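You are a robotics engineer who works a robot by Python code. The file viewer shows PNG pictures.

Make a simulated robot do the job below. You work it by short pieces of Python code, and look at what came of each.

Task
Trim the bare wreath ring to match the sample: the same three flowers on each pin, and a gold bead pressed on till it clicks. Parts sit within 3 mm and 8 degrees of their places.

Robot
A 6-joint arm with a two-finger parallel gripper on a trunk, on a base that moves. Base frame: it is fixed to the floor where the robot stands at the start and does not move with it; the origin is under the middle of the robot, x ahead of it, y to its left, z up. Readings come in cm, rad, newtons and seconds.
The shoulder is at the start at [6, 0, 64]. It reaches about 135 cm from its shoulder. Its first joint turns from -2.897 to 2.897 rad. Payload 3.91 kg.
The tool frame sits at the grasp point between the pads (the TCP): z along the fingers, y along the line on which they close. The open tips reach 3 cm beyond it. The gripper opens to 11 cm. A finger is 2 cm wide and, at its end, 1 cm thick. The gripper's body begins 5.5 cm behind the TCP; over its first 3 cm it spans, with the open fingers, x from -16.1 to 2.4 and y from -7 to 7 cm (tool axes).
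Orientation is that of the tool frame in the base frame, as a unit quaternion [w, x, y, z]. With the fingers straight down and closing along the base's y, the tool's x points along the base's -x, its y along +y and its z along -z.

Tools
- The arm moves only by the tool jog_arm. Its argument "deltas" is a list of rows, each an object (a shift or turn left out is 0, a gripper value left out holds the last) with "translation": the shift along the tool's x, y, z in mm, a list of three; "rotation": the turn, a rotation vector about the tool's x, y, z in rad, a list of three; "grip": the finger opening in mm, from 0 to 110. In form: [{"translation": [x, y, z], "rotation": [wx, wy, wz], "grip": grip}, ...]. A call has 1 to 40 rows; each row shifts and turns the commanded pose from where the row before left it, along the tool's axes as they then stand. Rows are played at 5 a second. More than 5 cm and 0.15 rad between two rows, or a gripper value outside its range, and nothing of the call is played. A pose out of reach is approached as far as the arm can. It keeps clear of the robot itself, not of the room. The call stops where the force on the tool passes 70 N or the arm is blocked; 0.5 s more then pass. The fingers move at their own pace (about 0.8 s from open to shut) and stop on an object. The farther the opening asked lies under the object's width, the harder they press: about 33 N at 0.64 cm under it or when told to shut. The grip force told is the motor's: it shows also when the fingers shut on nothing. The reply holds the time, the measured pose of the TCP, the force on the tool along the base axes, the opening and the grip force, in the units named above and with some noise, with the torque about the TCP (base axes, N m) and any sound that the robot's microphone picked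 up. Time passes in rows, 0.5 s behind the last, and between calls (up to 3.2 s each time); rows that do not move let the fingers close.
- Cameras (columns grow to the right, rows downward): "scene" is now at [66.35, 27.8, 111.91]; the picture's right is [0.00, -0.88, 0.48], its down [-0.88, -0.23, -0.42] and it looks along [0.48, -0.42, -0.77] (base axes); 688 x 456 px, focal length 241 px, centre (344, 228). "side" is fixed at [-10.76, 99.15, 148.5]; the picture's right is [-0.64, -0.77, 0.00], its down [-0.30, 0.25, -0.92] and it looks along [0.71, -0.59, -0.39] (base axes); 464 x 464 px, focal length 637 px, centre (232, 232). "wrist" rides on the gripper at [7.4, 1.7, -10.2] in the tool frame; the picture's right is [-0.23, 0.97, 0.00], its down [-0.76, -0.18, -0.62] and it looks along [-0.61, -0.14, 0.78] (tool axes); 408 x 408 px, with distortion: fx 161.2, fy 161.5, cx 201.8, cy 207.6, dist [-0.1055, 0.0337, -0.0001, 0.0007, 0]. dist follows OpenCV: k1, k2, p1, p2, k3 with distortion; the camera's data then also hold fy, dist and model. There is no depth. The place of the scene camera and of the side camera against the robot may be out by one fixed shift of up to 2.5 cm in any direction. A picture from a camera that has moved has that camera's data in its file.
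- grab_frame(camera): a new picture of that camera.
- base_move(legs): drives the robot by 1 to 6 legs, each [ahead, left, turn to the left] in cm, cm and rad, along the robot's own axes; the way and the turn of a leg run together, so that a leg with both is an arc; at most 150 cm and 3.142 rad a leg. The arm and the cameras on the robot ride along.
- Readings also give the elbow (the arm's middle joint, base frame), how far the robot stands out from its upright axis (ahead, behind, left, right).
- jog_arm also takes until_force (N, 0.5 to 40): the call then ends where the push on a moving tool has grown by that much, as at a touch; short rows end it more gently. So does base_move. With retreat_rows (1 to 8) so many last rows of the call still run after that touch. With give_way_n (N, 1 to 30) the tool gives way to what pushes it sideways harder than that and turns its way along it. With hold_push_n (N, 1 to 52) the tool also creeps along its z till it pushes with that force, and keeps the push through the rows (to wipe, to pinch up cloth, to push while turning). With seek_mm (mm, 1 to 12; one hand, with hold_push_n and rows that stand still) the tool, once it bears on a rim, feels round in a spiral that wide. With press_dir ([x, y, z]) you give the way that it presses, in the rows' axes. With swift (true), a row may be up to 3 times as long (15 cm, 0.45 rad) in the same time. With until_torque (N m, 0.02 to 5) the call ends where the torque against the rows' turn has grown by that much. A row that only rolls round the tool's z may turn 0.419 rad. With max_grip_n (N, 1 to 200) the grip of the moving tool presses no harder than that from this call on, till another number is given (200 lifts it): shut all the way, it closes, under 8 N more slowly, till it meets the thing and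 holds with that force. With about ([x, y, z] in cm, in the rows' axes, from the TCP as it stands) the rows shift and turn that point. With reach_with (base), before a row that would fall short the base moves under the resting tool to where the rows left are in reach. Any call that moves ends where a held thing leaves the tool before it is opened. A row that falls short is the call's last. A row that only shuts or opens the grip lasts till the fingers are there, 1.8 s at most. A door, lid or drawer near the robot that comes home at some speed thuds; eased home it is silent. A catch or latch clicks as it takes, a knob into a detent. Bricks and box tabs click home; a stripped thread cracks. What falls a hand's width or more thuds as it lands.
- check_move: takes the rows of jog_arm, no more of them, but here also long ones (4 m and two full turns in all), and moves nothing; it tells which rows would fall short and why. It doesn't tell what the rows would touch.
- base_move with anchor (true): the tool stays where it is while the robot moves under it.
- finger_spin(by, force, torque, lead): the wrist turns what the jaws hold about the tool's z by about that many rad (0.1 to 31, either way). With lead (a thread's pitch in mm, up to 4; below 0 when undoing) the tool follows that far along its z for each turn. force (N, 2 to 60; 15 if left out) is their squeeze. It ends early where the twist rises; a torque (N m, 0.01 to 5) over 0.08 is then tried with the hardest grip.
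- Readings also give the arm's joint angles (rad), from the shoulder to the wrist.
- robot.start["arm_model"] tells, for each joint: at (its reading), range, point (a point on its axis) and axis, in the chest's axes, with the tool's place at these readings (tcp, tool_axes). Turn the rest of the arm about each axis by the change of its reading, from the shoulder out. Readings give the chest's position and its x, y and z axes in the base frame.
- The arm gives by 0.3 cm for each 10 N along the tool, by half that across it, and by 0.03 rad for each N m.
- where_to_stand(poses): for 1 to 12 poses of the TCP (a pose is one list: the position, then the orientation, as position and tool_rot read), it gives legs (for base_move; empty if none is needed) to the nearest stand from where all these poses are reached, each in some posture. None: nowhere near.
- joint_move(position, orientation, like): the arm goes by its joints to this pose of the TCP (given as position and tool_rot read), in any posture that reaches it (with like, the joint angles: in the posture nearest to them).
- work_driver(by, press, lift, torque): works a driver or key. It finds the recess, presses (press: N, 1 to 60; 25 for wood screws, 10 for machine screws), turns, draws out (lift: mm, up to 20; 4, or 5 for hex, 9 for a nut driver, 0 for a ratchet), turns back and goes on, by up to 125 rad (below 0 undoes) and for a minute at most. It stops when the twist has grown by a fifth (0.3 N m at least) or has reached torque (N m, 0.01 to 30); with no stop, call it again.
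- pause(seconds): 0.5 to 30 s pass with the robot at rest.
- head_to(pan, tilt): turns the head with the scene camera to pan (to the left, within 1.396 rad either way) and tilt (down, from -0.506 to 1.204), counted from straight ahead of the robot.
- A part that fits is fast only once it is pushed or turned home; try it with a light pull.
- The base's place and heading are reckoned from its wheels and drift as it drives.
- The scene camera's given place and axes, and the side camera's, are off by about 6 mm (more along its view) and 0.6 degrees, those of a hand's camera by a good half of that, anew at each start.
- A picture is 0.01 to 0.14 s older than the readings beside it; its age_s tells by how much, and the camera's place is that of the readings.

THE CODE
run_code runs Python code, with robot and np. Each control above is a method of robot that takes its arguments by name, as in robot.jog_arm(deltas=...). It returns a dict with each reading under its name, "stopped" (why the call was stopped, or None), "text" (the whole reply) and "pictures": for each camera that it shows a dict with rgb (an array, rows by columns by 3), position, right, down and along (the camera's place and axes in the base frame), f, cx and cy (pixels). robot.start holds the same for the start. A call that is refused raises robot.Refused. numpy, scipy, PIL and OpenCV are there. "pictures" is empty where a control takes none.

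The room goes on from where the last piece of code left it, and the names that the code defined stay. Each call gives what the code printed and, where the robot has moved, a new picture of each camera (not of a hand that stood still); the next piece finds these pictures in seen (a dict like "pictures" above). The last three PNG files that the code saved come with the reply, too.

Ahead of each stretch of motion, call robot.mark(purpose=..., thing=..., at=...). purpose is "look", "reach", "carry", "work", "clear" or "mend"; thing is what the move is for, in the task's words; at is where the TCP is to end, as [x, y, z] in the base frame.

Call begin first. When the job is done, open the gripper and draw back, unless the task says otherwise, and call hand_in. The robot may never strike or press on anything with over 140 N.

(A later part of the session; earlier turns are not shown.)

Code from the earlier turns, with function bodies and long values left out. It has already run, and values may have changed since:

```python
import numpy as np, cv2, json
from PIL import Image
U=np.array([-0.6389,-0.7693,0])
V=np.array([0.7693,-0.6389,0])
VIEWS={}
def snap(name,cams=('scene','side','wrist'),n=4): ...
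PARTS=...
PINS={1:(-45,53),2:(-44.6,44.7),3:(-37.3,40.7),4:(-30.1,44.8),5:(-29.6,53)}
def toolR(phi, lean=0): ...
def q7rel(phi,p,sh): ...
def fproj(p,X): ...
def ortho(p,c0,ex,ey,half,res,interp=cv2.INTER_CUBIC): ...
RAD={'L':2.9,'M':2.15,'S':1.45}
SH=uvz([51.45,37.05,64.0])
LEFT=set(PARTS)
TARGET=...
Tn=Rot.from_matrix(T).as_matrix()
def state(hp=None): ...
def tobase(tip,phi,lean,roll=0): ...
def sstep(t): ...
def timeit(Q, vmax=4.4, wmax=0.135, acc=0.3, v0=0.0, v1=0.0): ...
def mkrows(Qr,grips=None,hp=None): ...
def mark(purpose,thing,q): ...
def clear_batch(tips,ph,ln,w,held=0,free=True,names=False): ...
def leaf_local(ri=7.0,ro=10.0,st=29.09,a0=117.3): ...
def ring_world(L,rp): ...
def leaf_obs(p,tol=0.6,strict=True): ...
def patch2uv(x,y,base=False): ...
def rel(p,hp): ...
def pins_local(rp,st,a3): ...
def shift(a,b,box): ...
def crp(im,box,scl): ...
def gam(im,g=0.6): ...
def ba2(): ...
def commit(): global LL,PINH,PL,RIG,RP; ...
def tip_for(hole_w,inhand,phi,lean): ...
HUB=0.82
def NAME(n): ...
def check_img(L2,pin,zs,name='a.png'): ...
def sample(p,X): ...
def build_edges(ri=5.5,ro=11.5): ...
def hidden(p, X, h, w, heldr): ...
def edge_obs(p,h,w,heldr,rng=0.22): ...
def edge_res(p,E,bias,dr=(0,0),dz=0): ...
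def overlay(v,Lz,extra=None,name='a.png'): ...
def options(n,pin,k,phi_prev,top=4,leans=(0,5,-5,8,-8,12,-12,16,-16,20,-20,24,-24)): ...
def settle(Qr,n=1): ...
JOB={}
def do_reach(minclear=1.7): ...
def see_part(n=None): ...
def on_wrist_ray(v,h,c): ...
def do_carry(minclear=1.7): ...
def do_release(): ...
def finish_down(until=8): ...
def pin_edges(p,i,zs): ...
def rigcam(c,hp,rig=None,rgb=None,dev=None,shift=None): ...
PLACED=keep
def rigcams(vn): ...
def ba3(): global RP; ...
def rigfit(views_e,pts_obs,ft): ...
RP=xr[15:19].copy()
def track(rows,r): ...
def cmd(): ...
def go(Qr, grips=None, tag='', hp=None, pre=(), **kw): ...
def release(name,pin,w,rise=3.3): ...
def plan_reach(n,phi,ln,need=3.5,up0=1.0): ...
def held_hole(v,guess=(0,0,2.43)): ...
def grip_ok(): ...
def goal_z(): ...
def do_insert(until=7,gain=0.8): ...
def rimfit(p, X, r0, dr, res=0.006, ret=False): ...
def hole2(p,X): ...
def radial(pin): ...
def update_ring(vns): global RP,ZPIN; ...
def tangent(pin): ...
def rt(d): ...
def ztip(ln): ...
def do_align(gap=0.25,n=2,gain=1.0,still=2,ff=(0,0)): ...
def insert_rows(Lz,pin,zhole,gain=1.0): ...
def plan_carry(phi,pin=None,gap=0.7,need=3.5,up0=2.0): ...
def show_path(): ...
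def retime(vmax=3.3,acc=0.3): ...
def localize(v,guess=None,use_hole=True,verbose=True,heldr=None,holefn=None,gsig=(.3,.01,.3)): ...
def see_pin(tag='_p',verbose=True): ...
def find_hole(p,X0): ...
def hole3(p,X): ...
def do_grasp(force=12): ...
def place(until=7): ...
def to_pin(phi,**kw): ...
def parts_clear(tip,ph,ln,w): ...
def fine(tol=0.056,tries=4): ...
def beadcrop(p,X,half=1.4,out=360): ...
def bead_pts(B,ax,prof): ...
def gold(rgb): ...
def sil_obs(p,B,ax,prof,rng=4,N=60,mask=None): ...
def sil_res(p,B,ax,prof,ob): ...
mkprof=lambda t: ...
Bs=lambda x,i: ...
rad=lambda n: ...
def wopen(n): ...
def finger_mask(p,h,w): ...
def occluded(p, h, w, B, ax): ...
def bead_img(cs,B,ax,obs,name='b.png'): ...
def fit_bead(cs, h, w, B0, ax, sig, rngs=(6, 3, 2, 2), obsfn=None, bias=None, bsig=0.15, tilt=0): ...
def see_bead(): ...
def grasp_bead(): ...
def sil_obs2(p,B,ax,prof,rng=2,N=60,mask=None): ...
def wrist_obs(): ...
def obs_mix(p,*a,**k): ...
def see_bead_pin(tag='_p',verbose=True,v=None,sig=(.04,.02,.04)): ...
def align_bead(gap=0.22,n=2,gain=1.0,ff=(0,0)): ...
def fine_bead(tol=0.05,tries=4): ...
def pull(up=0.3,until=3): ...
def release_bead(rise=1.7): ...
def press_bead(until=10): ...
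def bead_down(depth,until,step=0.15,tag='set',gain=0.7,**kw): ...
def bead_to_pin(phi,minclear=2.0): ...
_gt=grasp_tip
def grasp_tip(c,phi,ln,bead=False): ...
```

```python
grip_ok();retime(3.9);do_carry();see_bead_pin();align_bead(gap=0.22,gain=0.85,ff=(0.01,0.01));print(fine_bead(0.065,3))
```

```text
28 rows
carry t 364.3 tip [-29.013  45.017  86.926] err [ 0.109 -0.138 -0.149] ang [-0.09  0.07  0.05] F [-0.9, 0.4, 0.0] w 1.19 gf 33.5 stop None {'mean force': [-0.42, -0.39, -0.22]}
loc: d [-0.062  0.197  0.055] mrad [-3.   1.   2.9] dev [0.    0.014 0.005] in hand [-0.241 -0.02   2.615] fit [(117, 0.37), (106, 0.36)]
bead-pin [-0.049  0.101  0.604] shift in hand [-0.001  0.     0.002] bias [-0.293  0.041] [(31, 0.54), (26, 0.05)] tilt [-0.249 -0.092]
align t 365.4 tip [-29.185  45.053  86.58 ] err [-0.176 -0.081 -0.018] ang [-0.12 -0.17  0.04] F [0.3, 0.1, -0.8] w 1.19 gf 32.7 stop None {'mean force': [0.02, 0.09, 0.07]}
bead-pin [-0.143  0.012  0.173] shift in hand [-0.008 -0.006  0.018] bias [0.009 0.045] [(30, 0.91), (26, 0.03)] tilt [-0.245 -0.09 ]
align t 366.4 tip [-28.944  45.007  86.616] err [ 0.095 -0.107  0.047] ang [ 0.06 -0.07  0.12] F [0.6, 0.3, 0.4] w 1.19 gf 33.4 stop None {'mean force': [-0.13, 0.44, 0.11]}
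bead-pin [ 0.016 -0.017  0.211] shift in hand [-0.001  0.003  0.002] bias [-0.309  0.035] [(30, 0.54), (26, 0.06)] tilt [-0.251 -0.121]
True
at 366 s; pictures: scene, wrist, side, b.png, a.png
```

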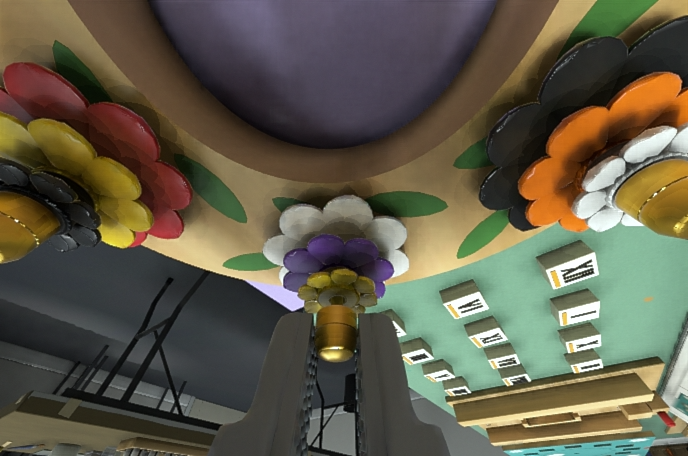

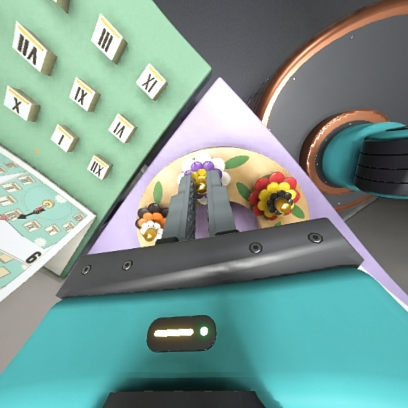

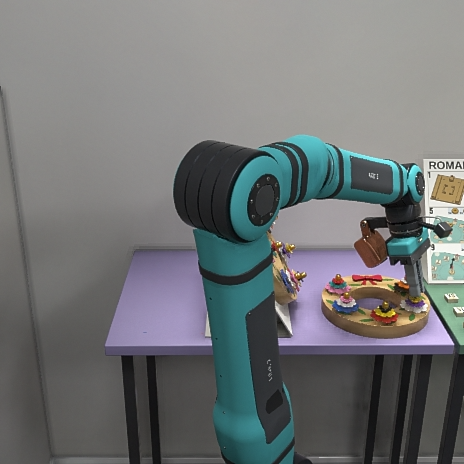

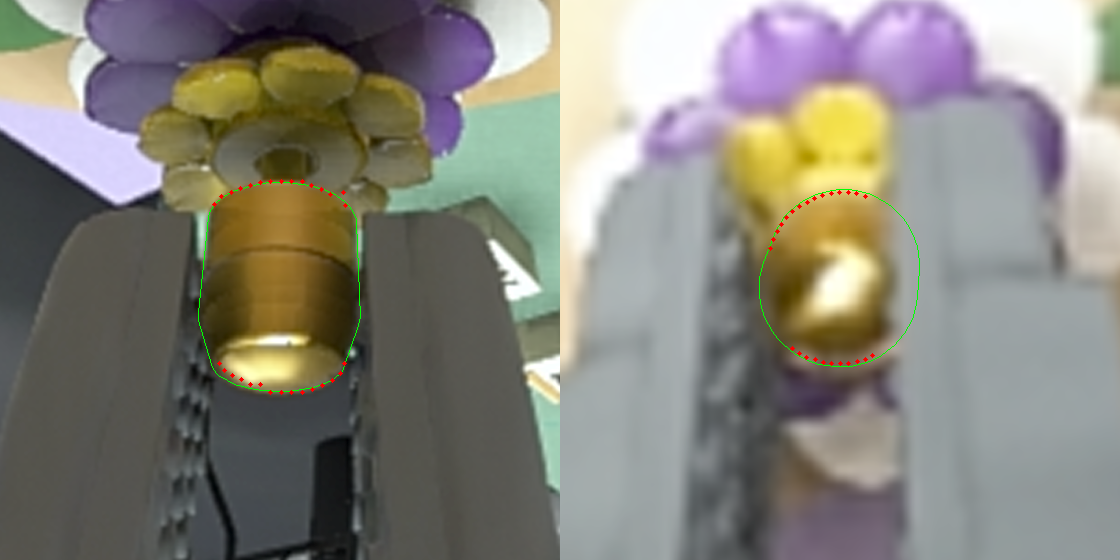

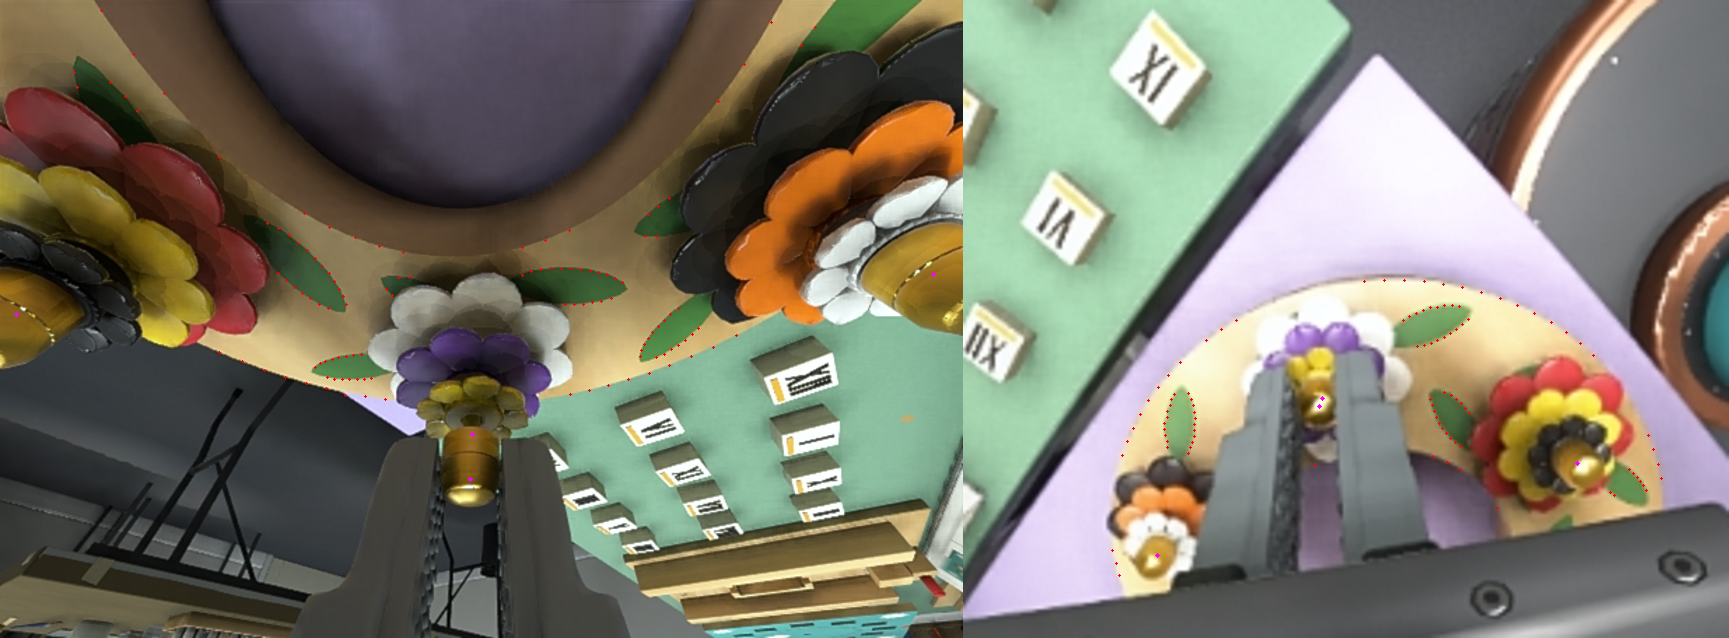

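```python
ok=press_bead()
```

```text
press t 368.7 tip [-28.941  44.991  86.161] err [ 0.068 -0.124  0.639] ang [-0.08 -0.2   0.01] F [1.6, -0.7, 0.2] w 1.19 gf 33.0 stop stopped in row 9: the force on the tool changed by as much as was asked; the commanded pose now lies on the row's line, as far along as the tool got {'heard': 'snap'}
bead-pin [-0.016  0.017 -0.371] shift in hand [-0.007 -0.008  0.019] bias [0.117 0.05 ] [(30, 0.41), (26, 0.03)] tilt [-0.082 -0.093]
pull t 369.8 tip [-28.939  44.996  86.162] err [-0.001  0.005 -0.3  ] ang [-0.16 -0.06  0.03] F [0.0, -0.1, -1.3] w 1.19 gf 32.7 stop stopped in row 3: the force on the tool changed by as much as was asked; the commanded pose now lies on the row's line, as far along as the tool got 
loc: d [-0.103  0.129 -0.135] mrad [-2.5  1.   3.1] dev [ 0.002  0.014 -0.002] in hand [-0.241 -0.02   2.615] fit [(115, 0.36), (97, 0.42)]
bead-pin [-0.017  0.018 -0.369] shift in hand [-0.008 -0.007  0.021] bias [0.097 0.046] [(30, 0.45), (26, 0.03)] tilt [-0.122 -0.118]
bead rose against the ring 0.0019057343348691802 hand rose 0.0008408482074031554
home and fast: True
at 370 s; pictures: scene, wrist, side, b.png, a.png
```

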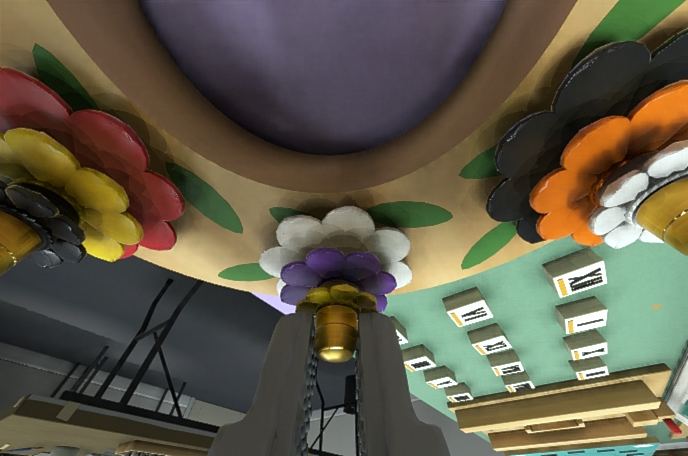

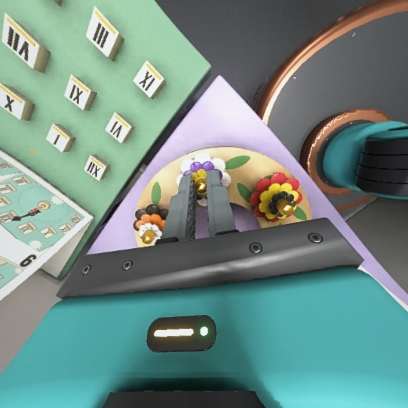

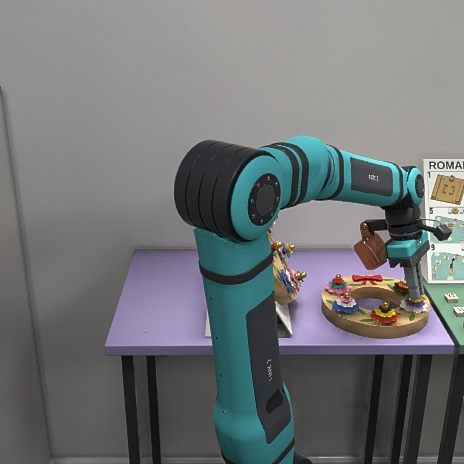

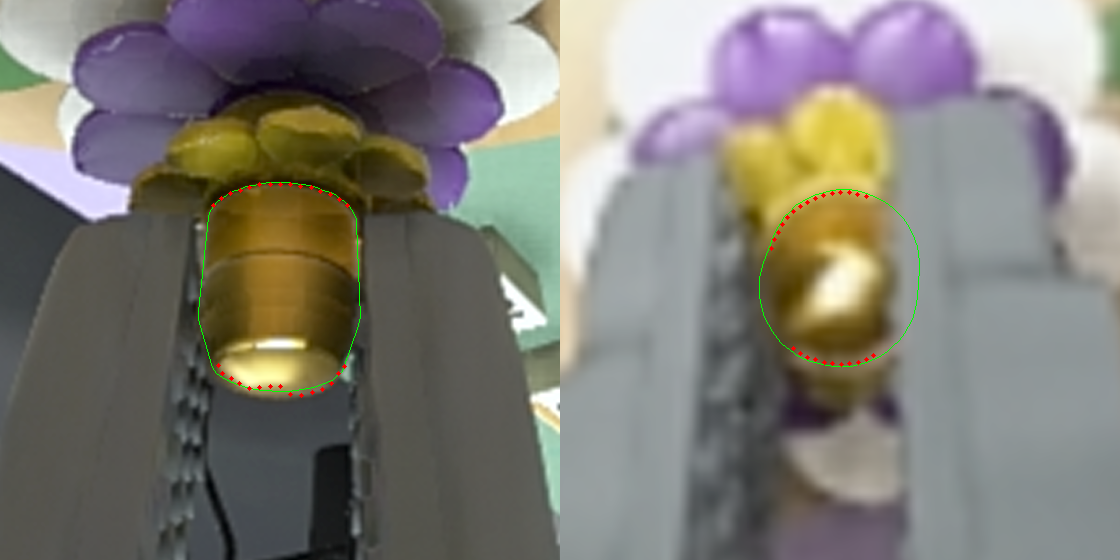

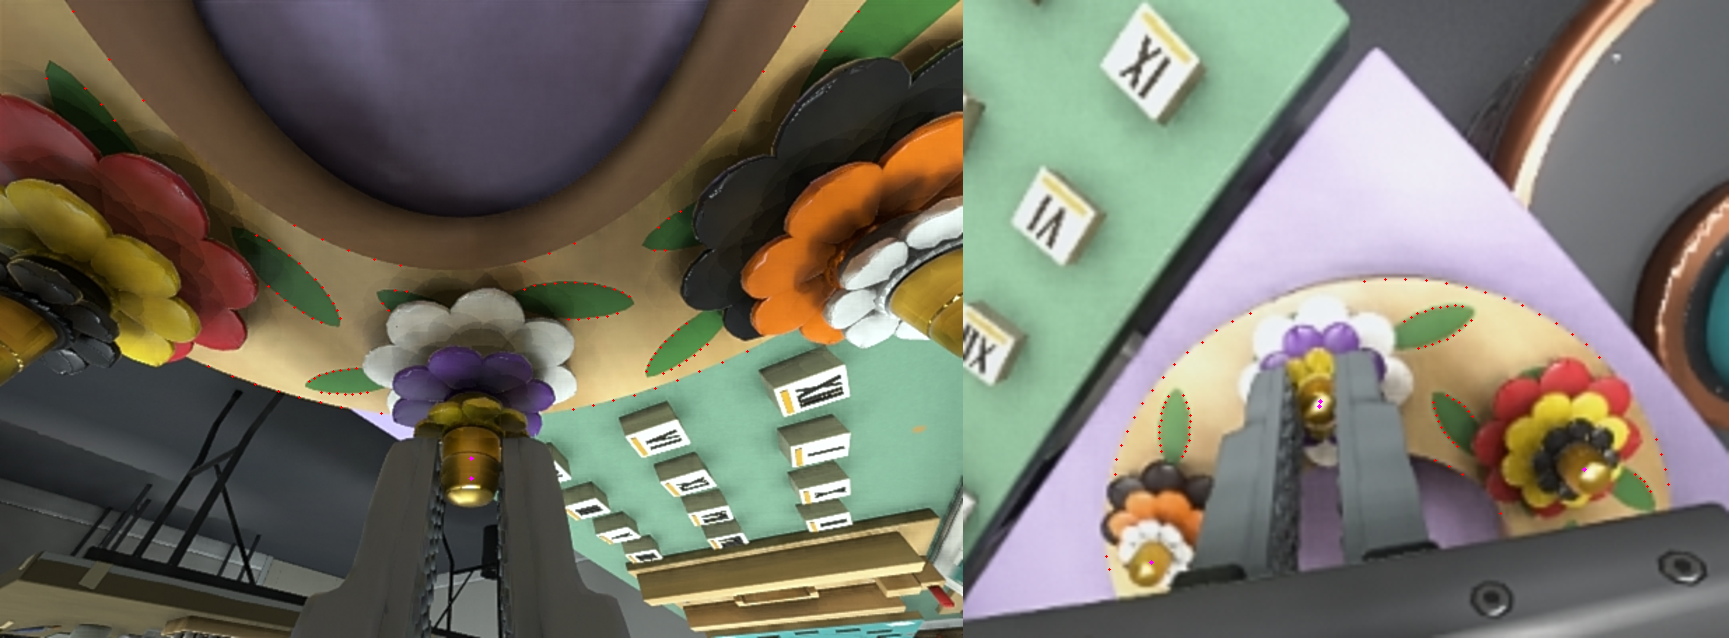

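```python
an=np.radians(np.arange(0,360,30));RIMW=np.array([Tn.T@np.array([RP[0]+11.6*np.cos(a),RP[1]+11.6*np.sin(a),RP[2]]) for a in an])
for tip,ph,ln in (((-29,45,101),55,0),((-29,45,103),55,-10),((-28,44,104),55,-5)):
    hp=tobase(np.array(tip,float),np.radians(ph),np.radians(ln));q=fproj(rigcam('scene',hp),RIMW);print(tip,ph,ln,q.min(0),q.max(0),clear_batch(np.array([tip],float),np.radians([ph]),np.radians([ln]),6,names=True))
A=state(cmd());Bf=(np.array([-28.5,44.5,103.]),A[1],np.radians(-8))
t=np.linspace(0,1,120)[1:];z=A[0][2]+(Bf[0][2]-A[0][2])*t;e=sstep(np.clip((z-A[0][2]-2.5)/(Bf[0][2]-A[0][2]-2.5),0,1))
Q=np.c_[A[0][0]+(Bf[0][0]-A[0][0])*e,A[0][1]+(Bf[0][1]-A[0][1])*e,z,A[1]+0*e,A[2]+(Bf[2]-A[2])*e];Q=np.vstack([np.r_[A[0],A[1],A[2]],Q]);JOB['Qr']=timeit(Q,vmax=3.3);show_path()
print(robot.check_move(deltas=mkrows(JOB['Qr'],None,cmd()))['text'])
```

```text
(-29, 45, 101) 55 0 [ 201.585 -105.15 ] [475.013 218.596] (array([19.856]), ['fore-wedge'])
(-29, 45, 103) 55 -10 [229.238   7.554] [450.805 245.11 ] (array([20.57]), ['fore-wedge'])
(-28, 44, 104) 55 -5 [228.608 -45.405] [456.96  214.599] (array([20.842]), ['fore-wedge'])
[-28.9  45.   86.6] [55. 16.] 6.1 head-ring
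[-28.9  45.   87.9] [55. 16.] 7.1 head-ring
[-28.9  45.   90. ] [55. 15.] 9.0 head-ring
[-28.8  44.9  92.8] [55. 11.] 12.3 head-ring
[-28.7  44.8  95.7] [55.  4.] 16.0 head-ring
[-28.6  44.6  98.2] [55. -2.] 18.8 fore-wedge
[-28.5  44.5 100.3] [55. -6.] 19.6 fore-wedge
[-28.5  44.5 101.7] [55. -7.] 20.2 fore-wedge
[-28.5  44.5 102.7] [55. -8.] 20.5 fore-wedge
[-28.5  44.5 103. ] [55. -8.] 20.6 fore-wedge
every row is in reach
at 370 s; pictures: scene, wrist, side
```

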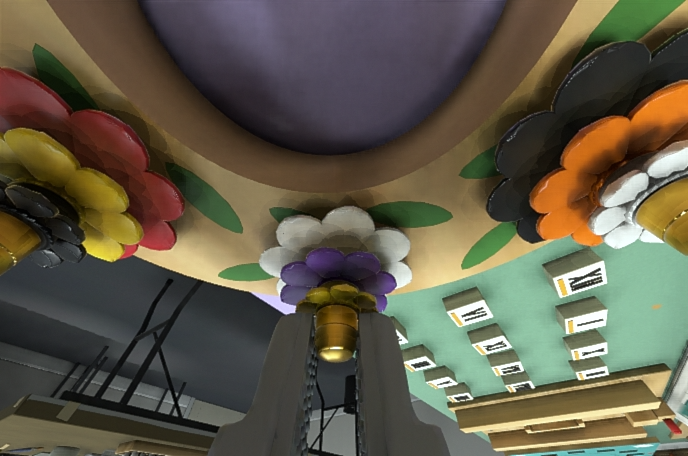

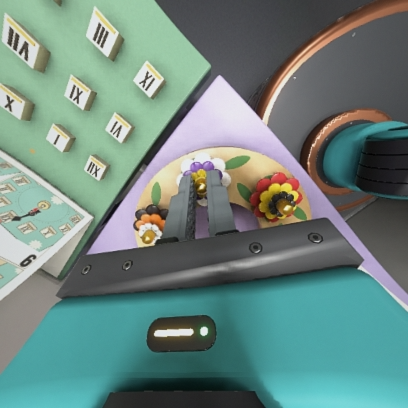

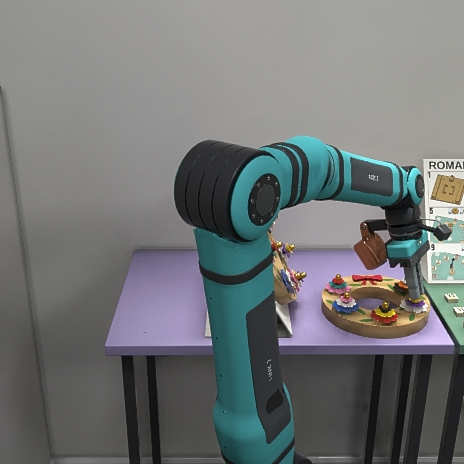

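```python
Bf=(np.array([-30.5,45.8,103.]),A[1],np.radians(-10))
Q=np.c_[A[0][0]+(Bf[0][0]-A[0][0])*e,A[0][1]+(Bf[0][1]-A[0][1])*e,z,A[1]+0*e,A[2]+(Bf[2]-A[2])*e];Q=np.vstack([np.r_[A[0],A[1],A[2]],Q]);Qr=timeit(Q,vmax=3.3)
c=clear_batch(Qr[:,:3],Qr[:,3],Qr[:,4],7,free=False);assert c.min()>3,c
mark('clear','gold bead',Qr[-1]);r=go(Qr,[None]*2+[70]*(len(Qr)-2),'clear',hp=cmd(),pre=[{'grip':23.0}]);PLACED[4].append('bead3');LEFT.discard('bead3')
v=snap('final',('scene','wrist','side'),8);cs=rigcams('final');print(PLACED,TARGET)
Image.fromarray(ortho(cs[0],Tn.T@np.r_[RP[:2],RP[2]+1.6],U,V,13.5,0.027)).save('f.png')
```

```text
clear t 372.6 tip [-30.557  45.676 102.768] err [-0.057 -0.124 -0.232] ang [-0.2   0.14  0.12] F [-0.7, 0.3, -0.4] w 6.99 gf 0.2 stop None 
{1: ['pinkL', 'tealM', 'redS', 'bead4'], 2: ['blueL', 'whiteM', 'pinkS', 'bead1'], 3: ['redL', 'yellowM', 'blackS', 'bead2'], 4: ['whiteL', 'purpleM', 'yellowS', 'bead3'], 5: ['blackL', 'orangeM', 'whiteS', 'bead5']} {1: ('pinkL', 'tealM', 'redS'), 2: ('blueL', 'whiteM', 'pinkS'), 3: ('redL', 'yellowM', 'blackS'), 4: ('whiteL', 'purpleM', 'yellowS'), 5: ('blackL', 'orangeM', 'whiteS')}
at 373 s; pictures: scene, wrist, side, f.png
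```

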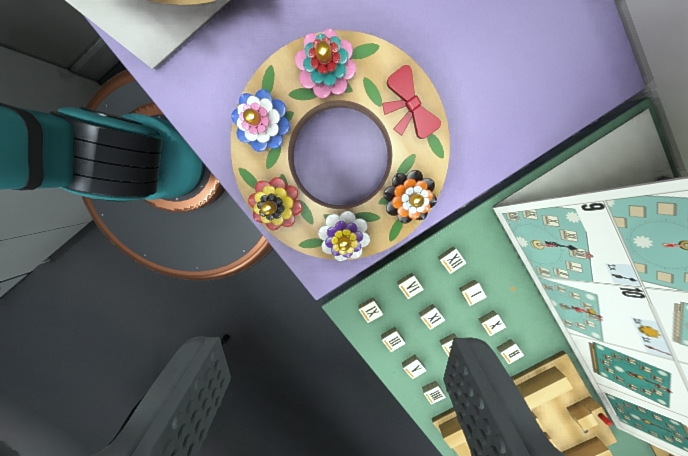

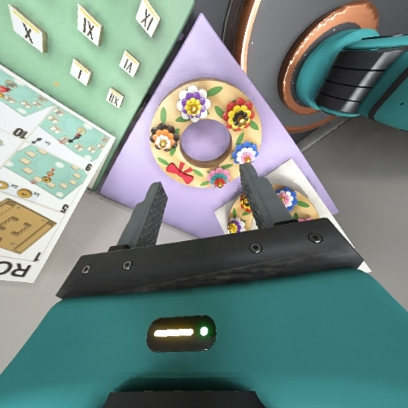

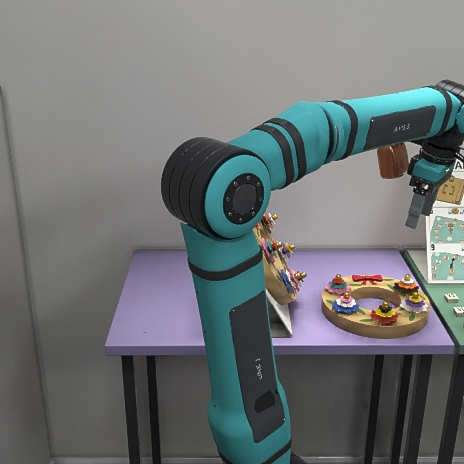

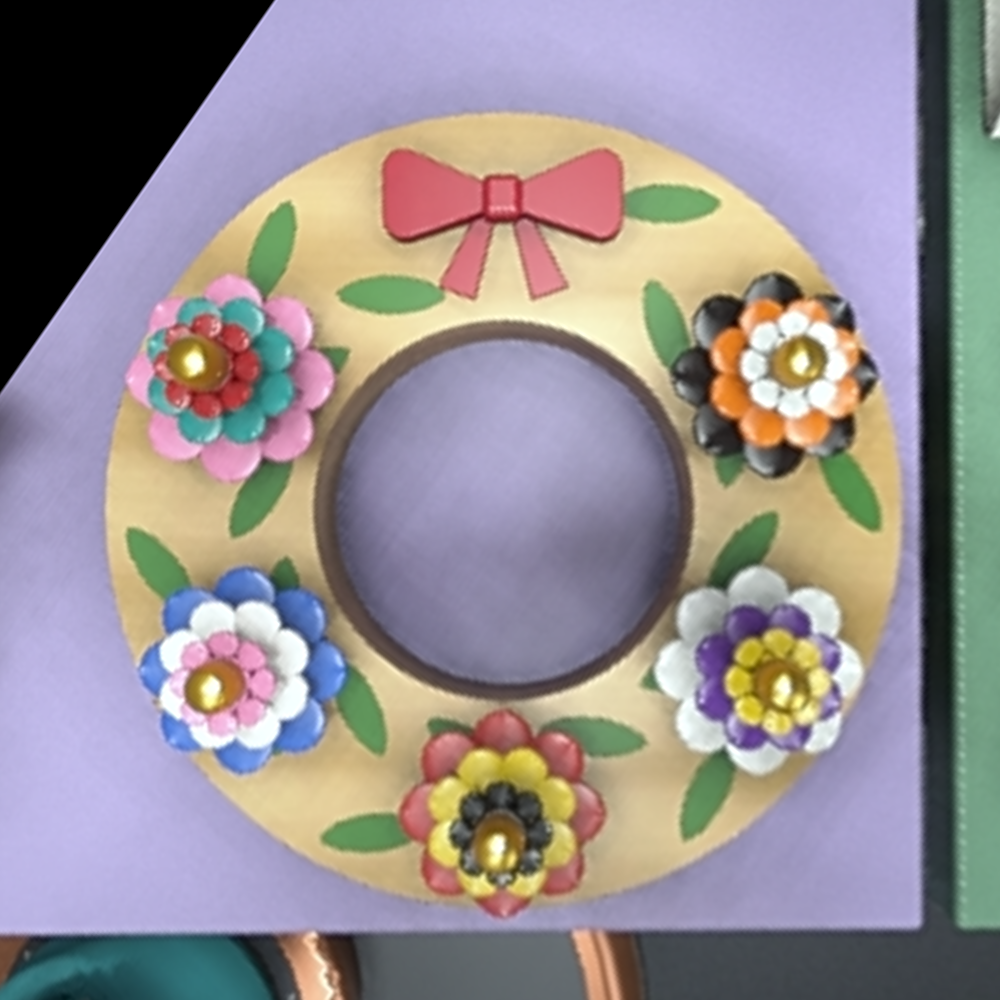

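```python
up=Tn.T@np.array([-.5,0,.866]);nn_=Tn.T@np.array([.866,0,.5]);c0=Tn.T@np.array([-55.3,52.2,80.3])+up*13.2+nn_*4.6
best=[]
for vn,vv in VIEWS.items():
    for c in ('scene','wrist'):
        if c not in vv: continue
        p=vv[c];X=np.array([c0+11*np.cos(a)*V+11*np.sin(a)*up for a in an]);d=np.array(p['position'])-c0
        if ((X-p['position'])@np.array(p['along'])).min()<2: continue
        q=fproj(p,X);H,W=p['rgb'].shape[:2]
        if q.min()>0 and q[:,0].max()<W and q[:,1].max()<(H if c=='scene' else 240): best.append((round(cv2.contourArea(q.astype(np.float32))),vn,c,round(float(d@nn_/np.linalg.norm(d)),2)))
best.sort(reverse=True);print(best[:5]);_,vn,c,_=best[0]
Image.fromarray(np.hstack([ortho(VIEWS[vn][c],c0,V,up,13,0.036),ortho(cs[0],Tn.T@np.r_[RP[:2],RP[2]+1.6],U,V,13,0.036)])).save('f.png')
L2=localize(VIEWS['final'],use_hole=False);p=L2['cs'][0];ims=[]
for k,(R_,ph0) in enumerate(((RAD['L'],0),(RAD['M'],22.5),(RAD['S'],0))):
    row=[]
    for pin in range(1,6):
        im=ortho(p,Tn.T@np.r_[PINS[pin],RP[2]+HUB*k+.8],U,V,R_*1.2,R_*2.4/280).copy()[:280,:280]
        for j in range(8):
            for dd,col in ((0,(0,255,0)),):
                a=np.radians(ph0+45*j+dd)+RP[3];cv2.circle(im,(int(round(139.5+116.7*np.cos(a))),int(round(139.5-116.7*np.sin(a)))),3,col,-1)
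        row.append(im)
    ims.append(np.hstack(row))
Image.fromarray(np.vstack(ims)).save('a.png');print('ring now',RP)
```

```text
[(27565, 'v1', 'scene', 0.9), (5911, 'v0', 'scene', 0.14)]
loc: d [-0.032  0.181  0.054] mrad [-2.  -1.4  3. ] dev [-0.018 -0.036 -0.002] in hand [-0.   -0.02  2.5 ] fit [(329, 0.44), (209, 0.48)]
ring now [-36.512  49.817  82.894   0.008]
at 373 s; pictures: f.png, a.png
```

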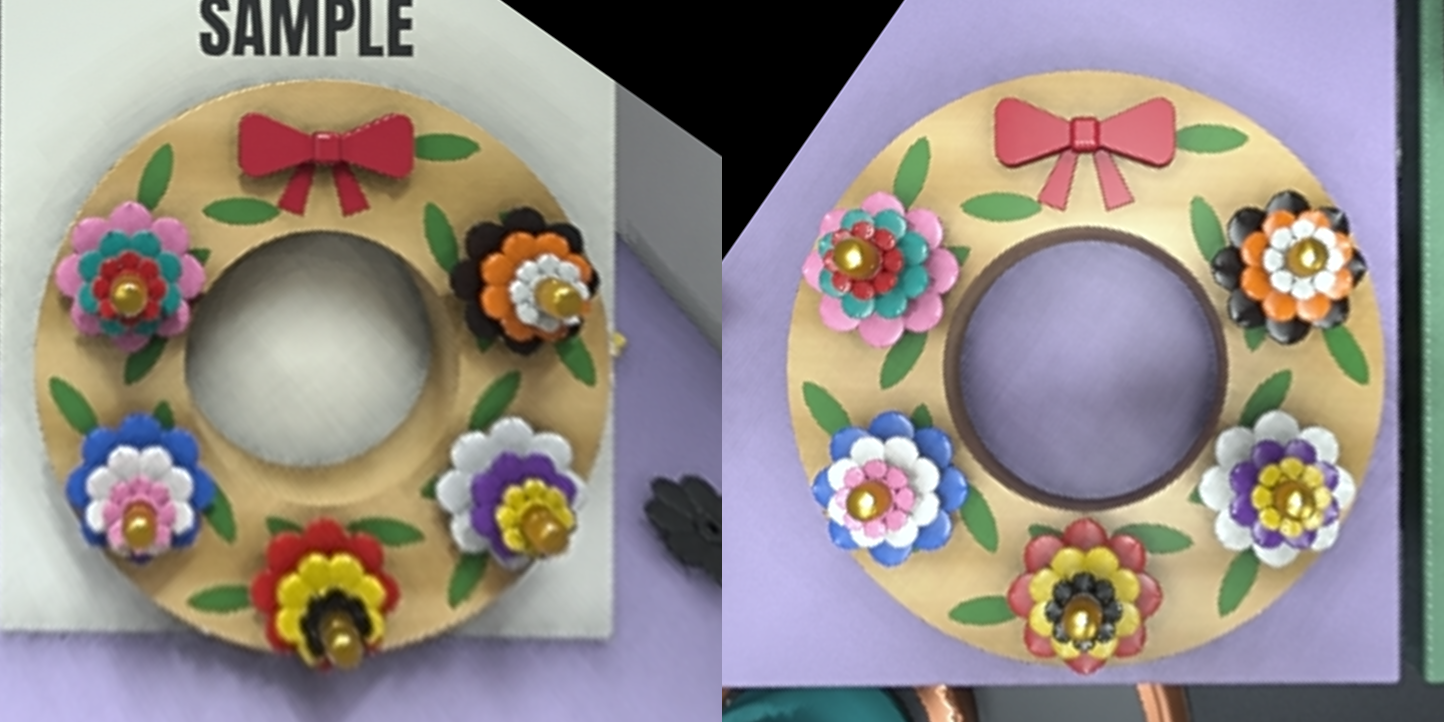

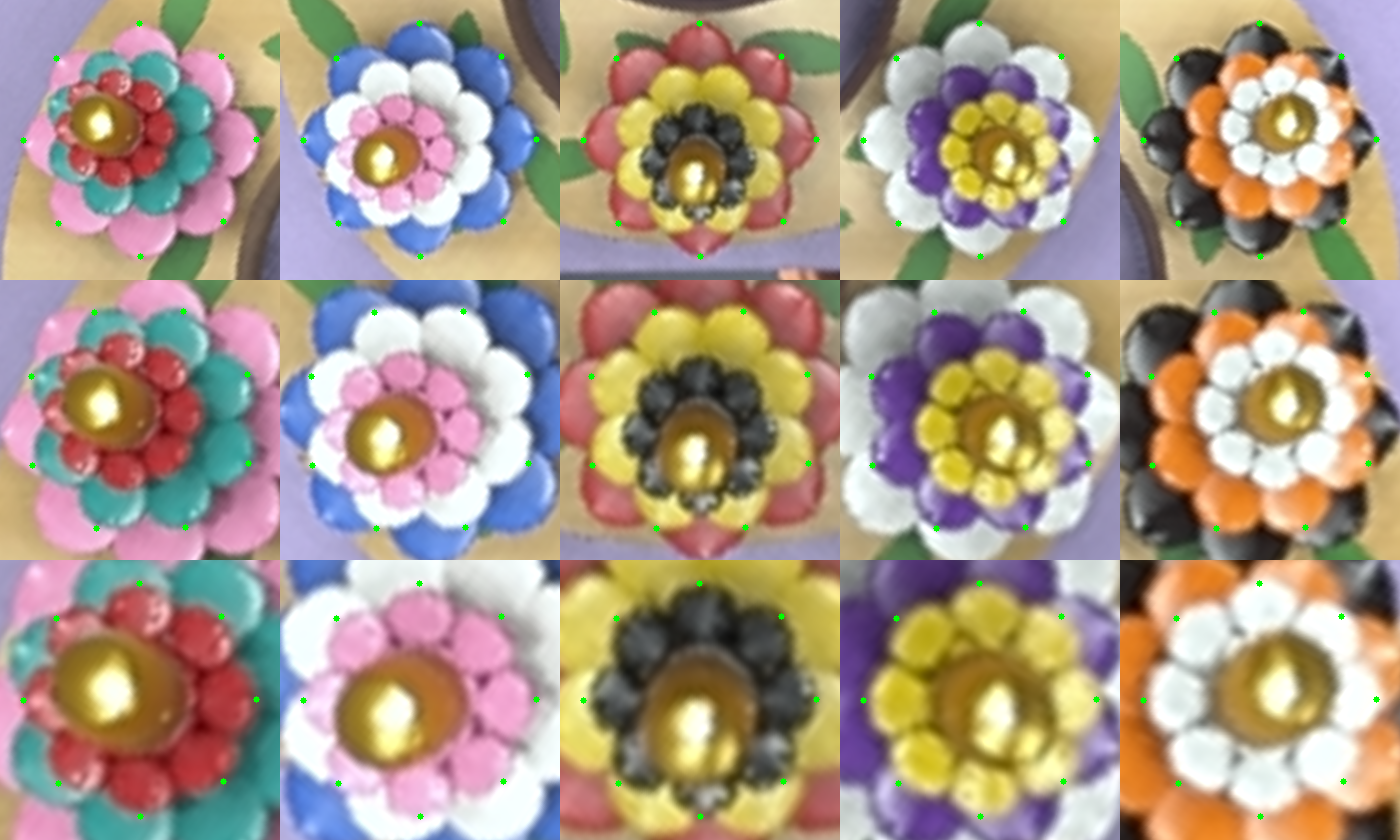

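Request:
hand_in()

```text
Handed in.
```

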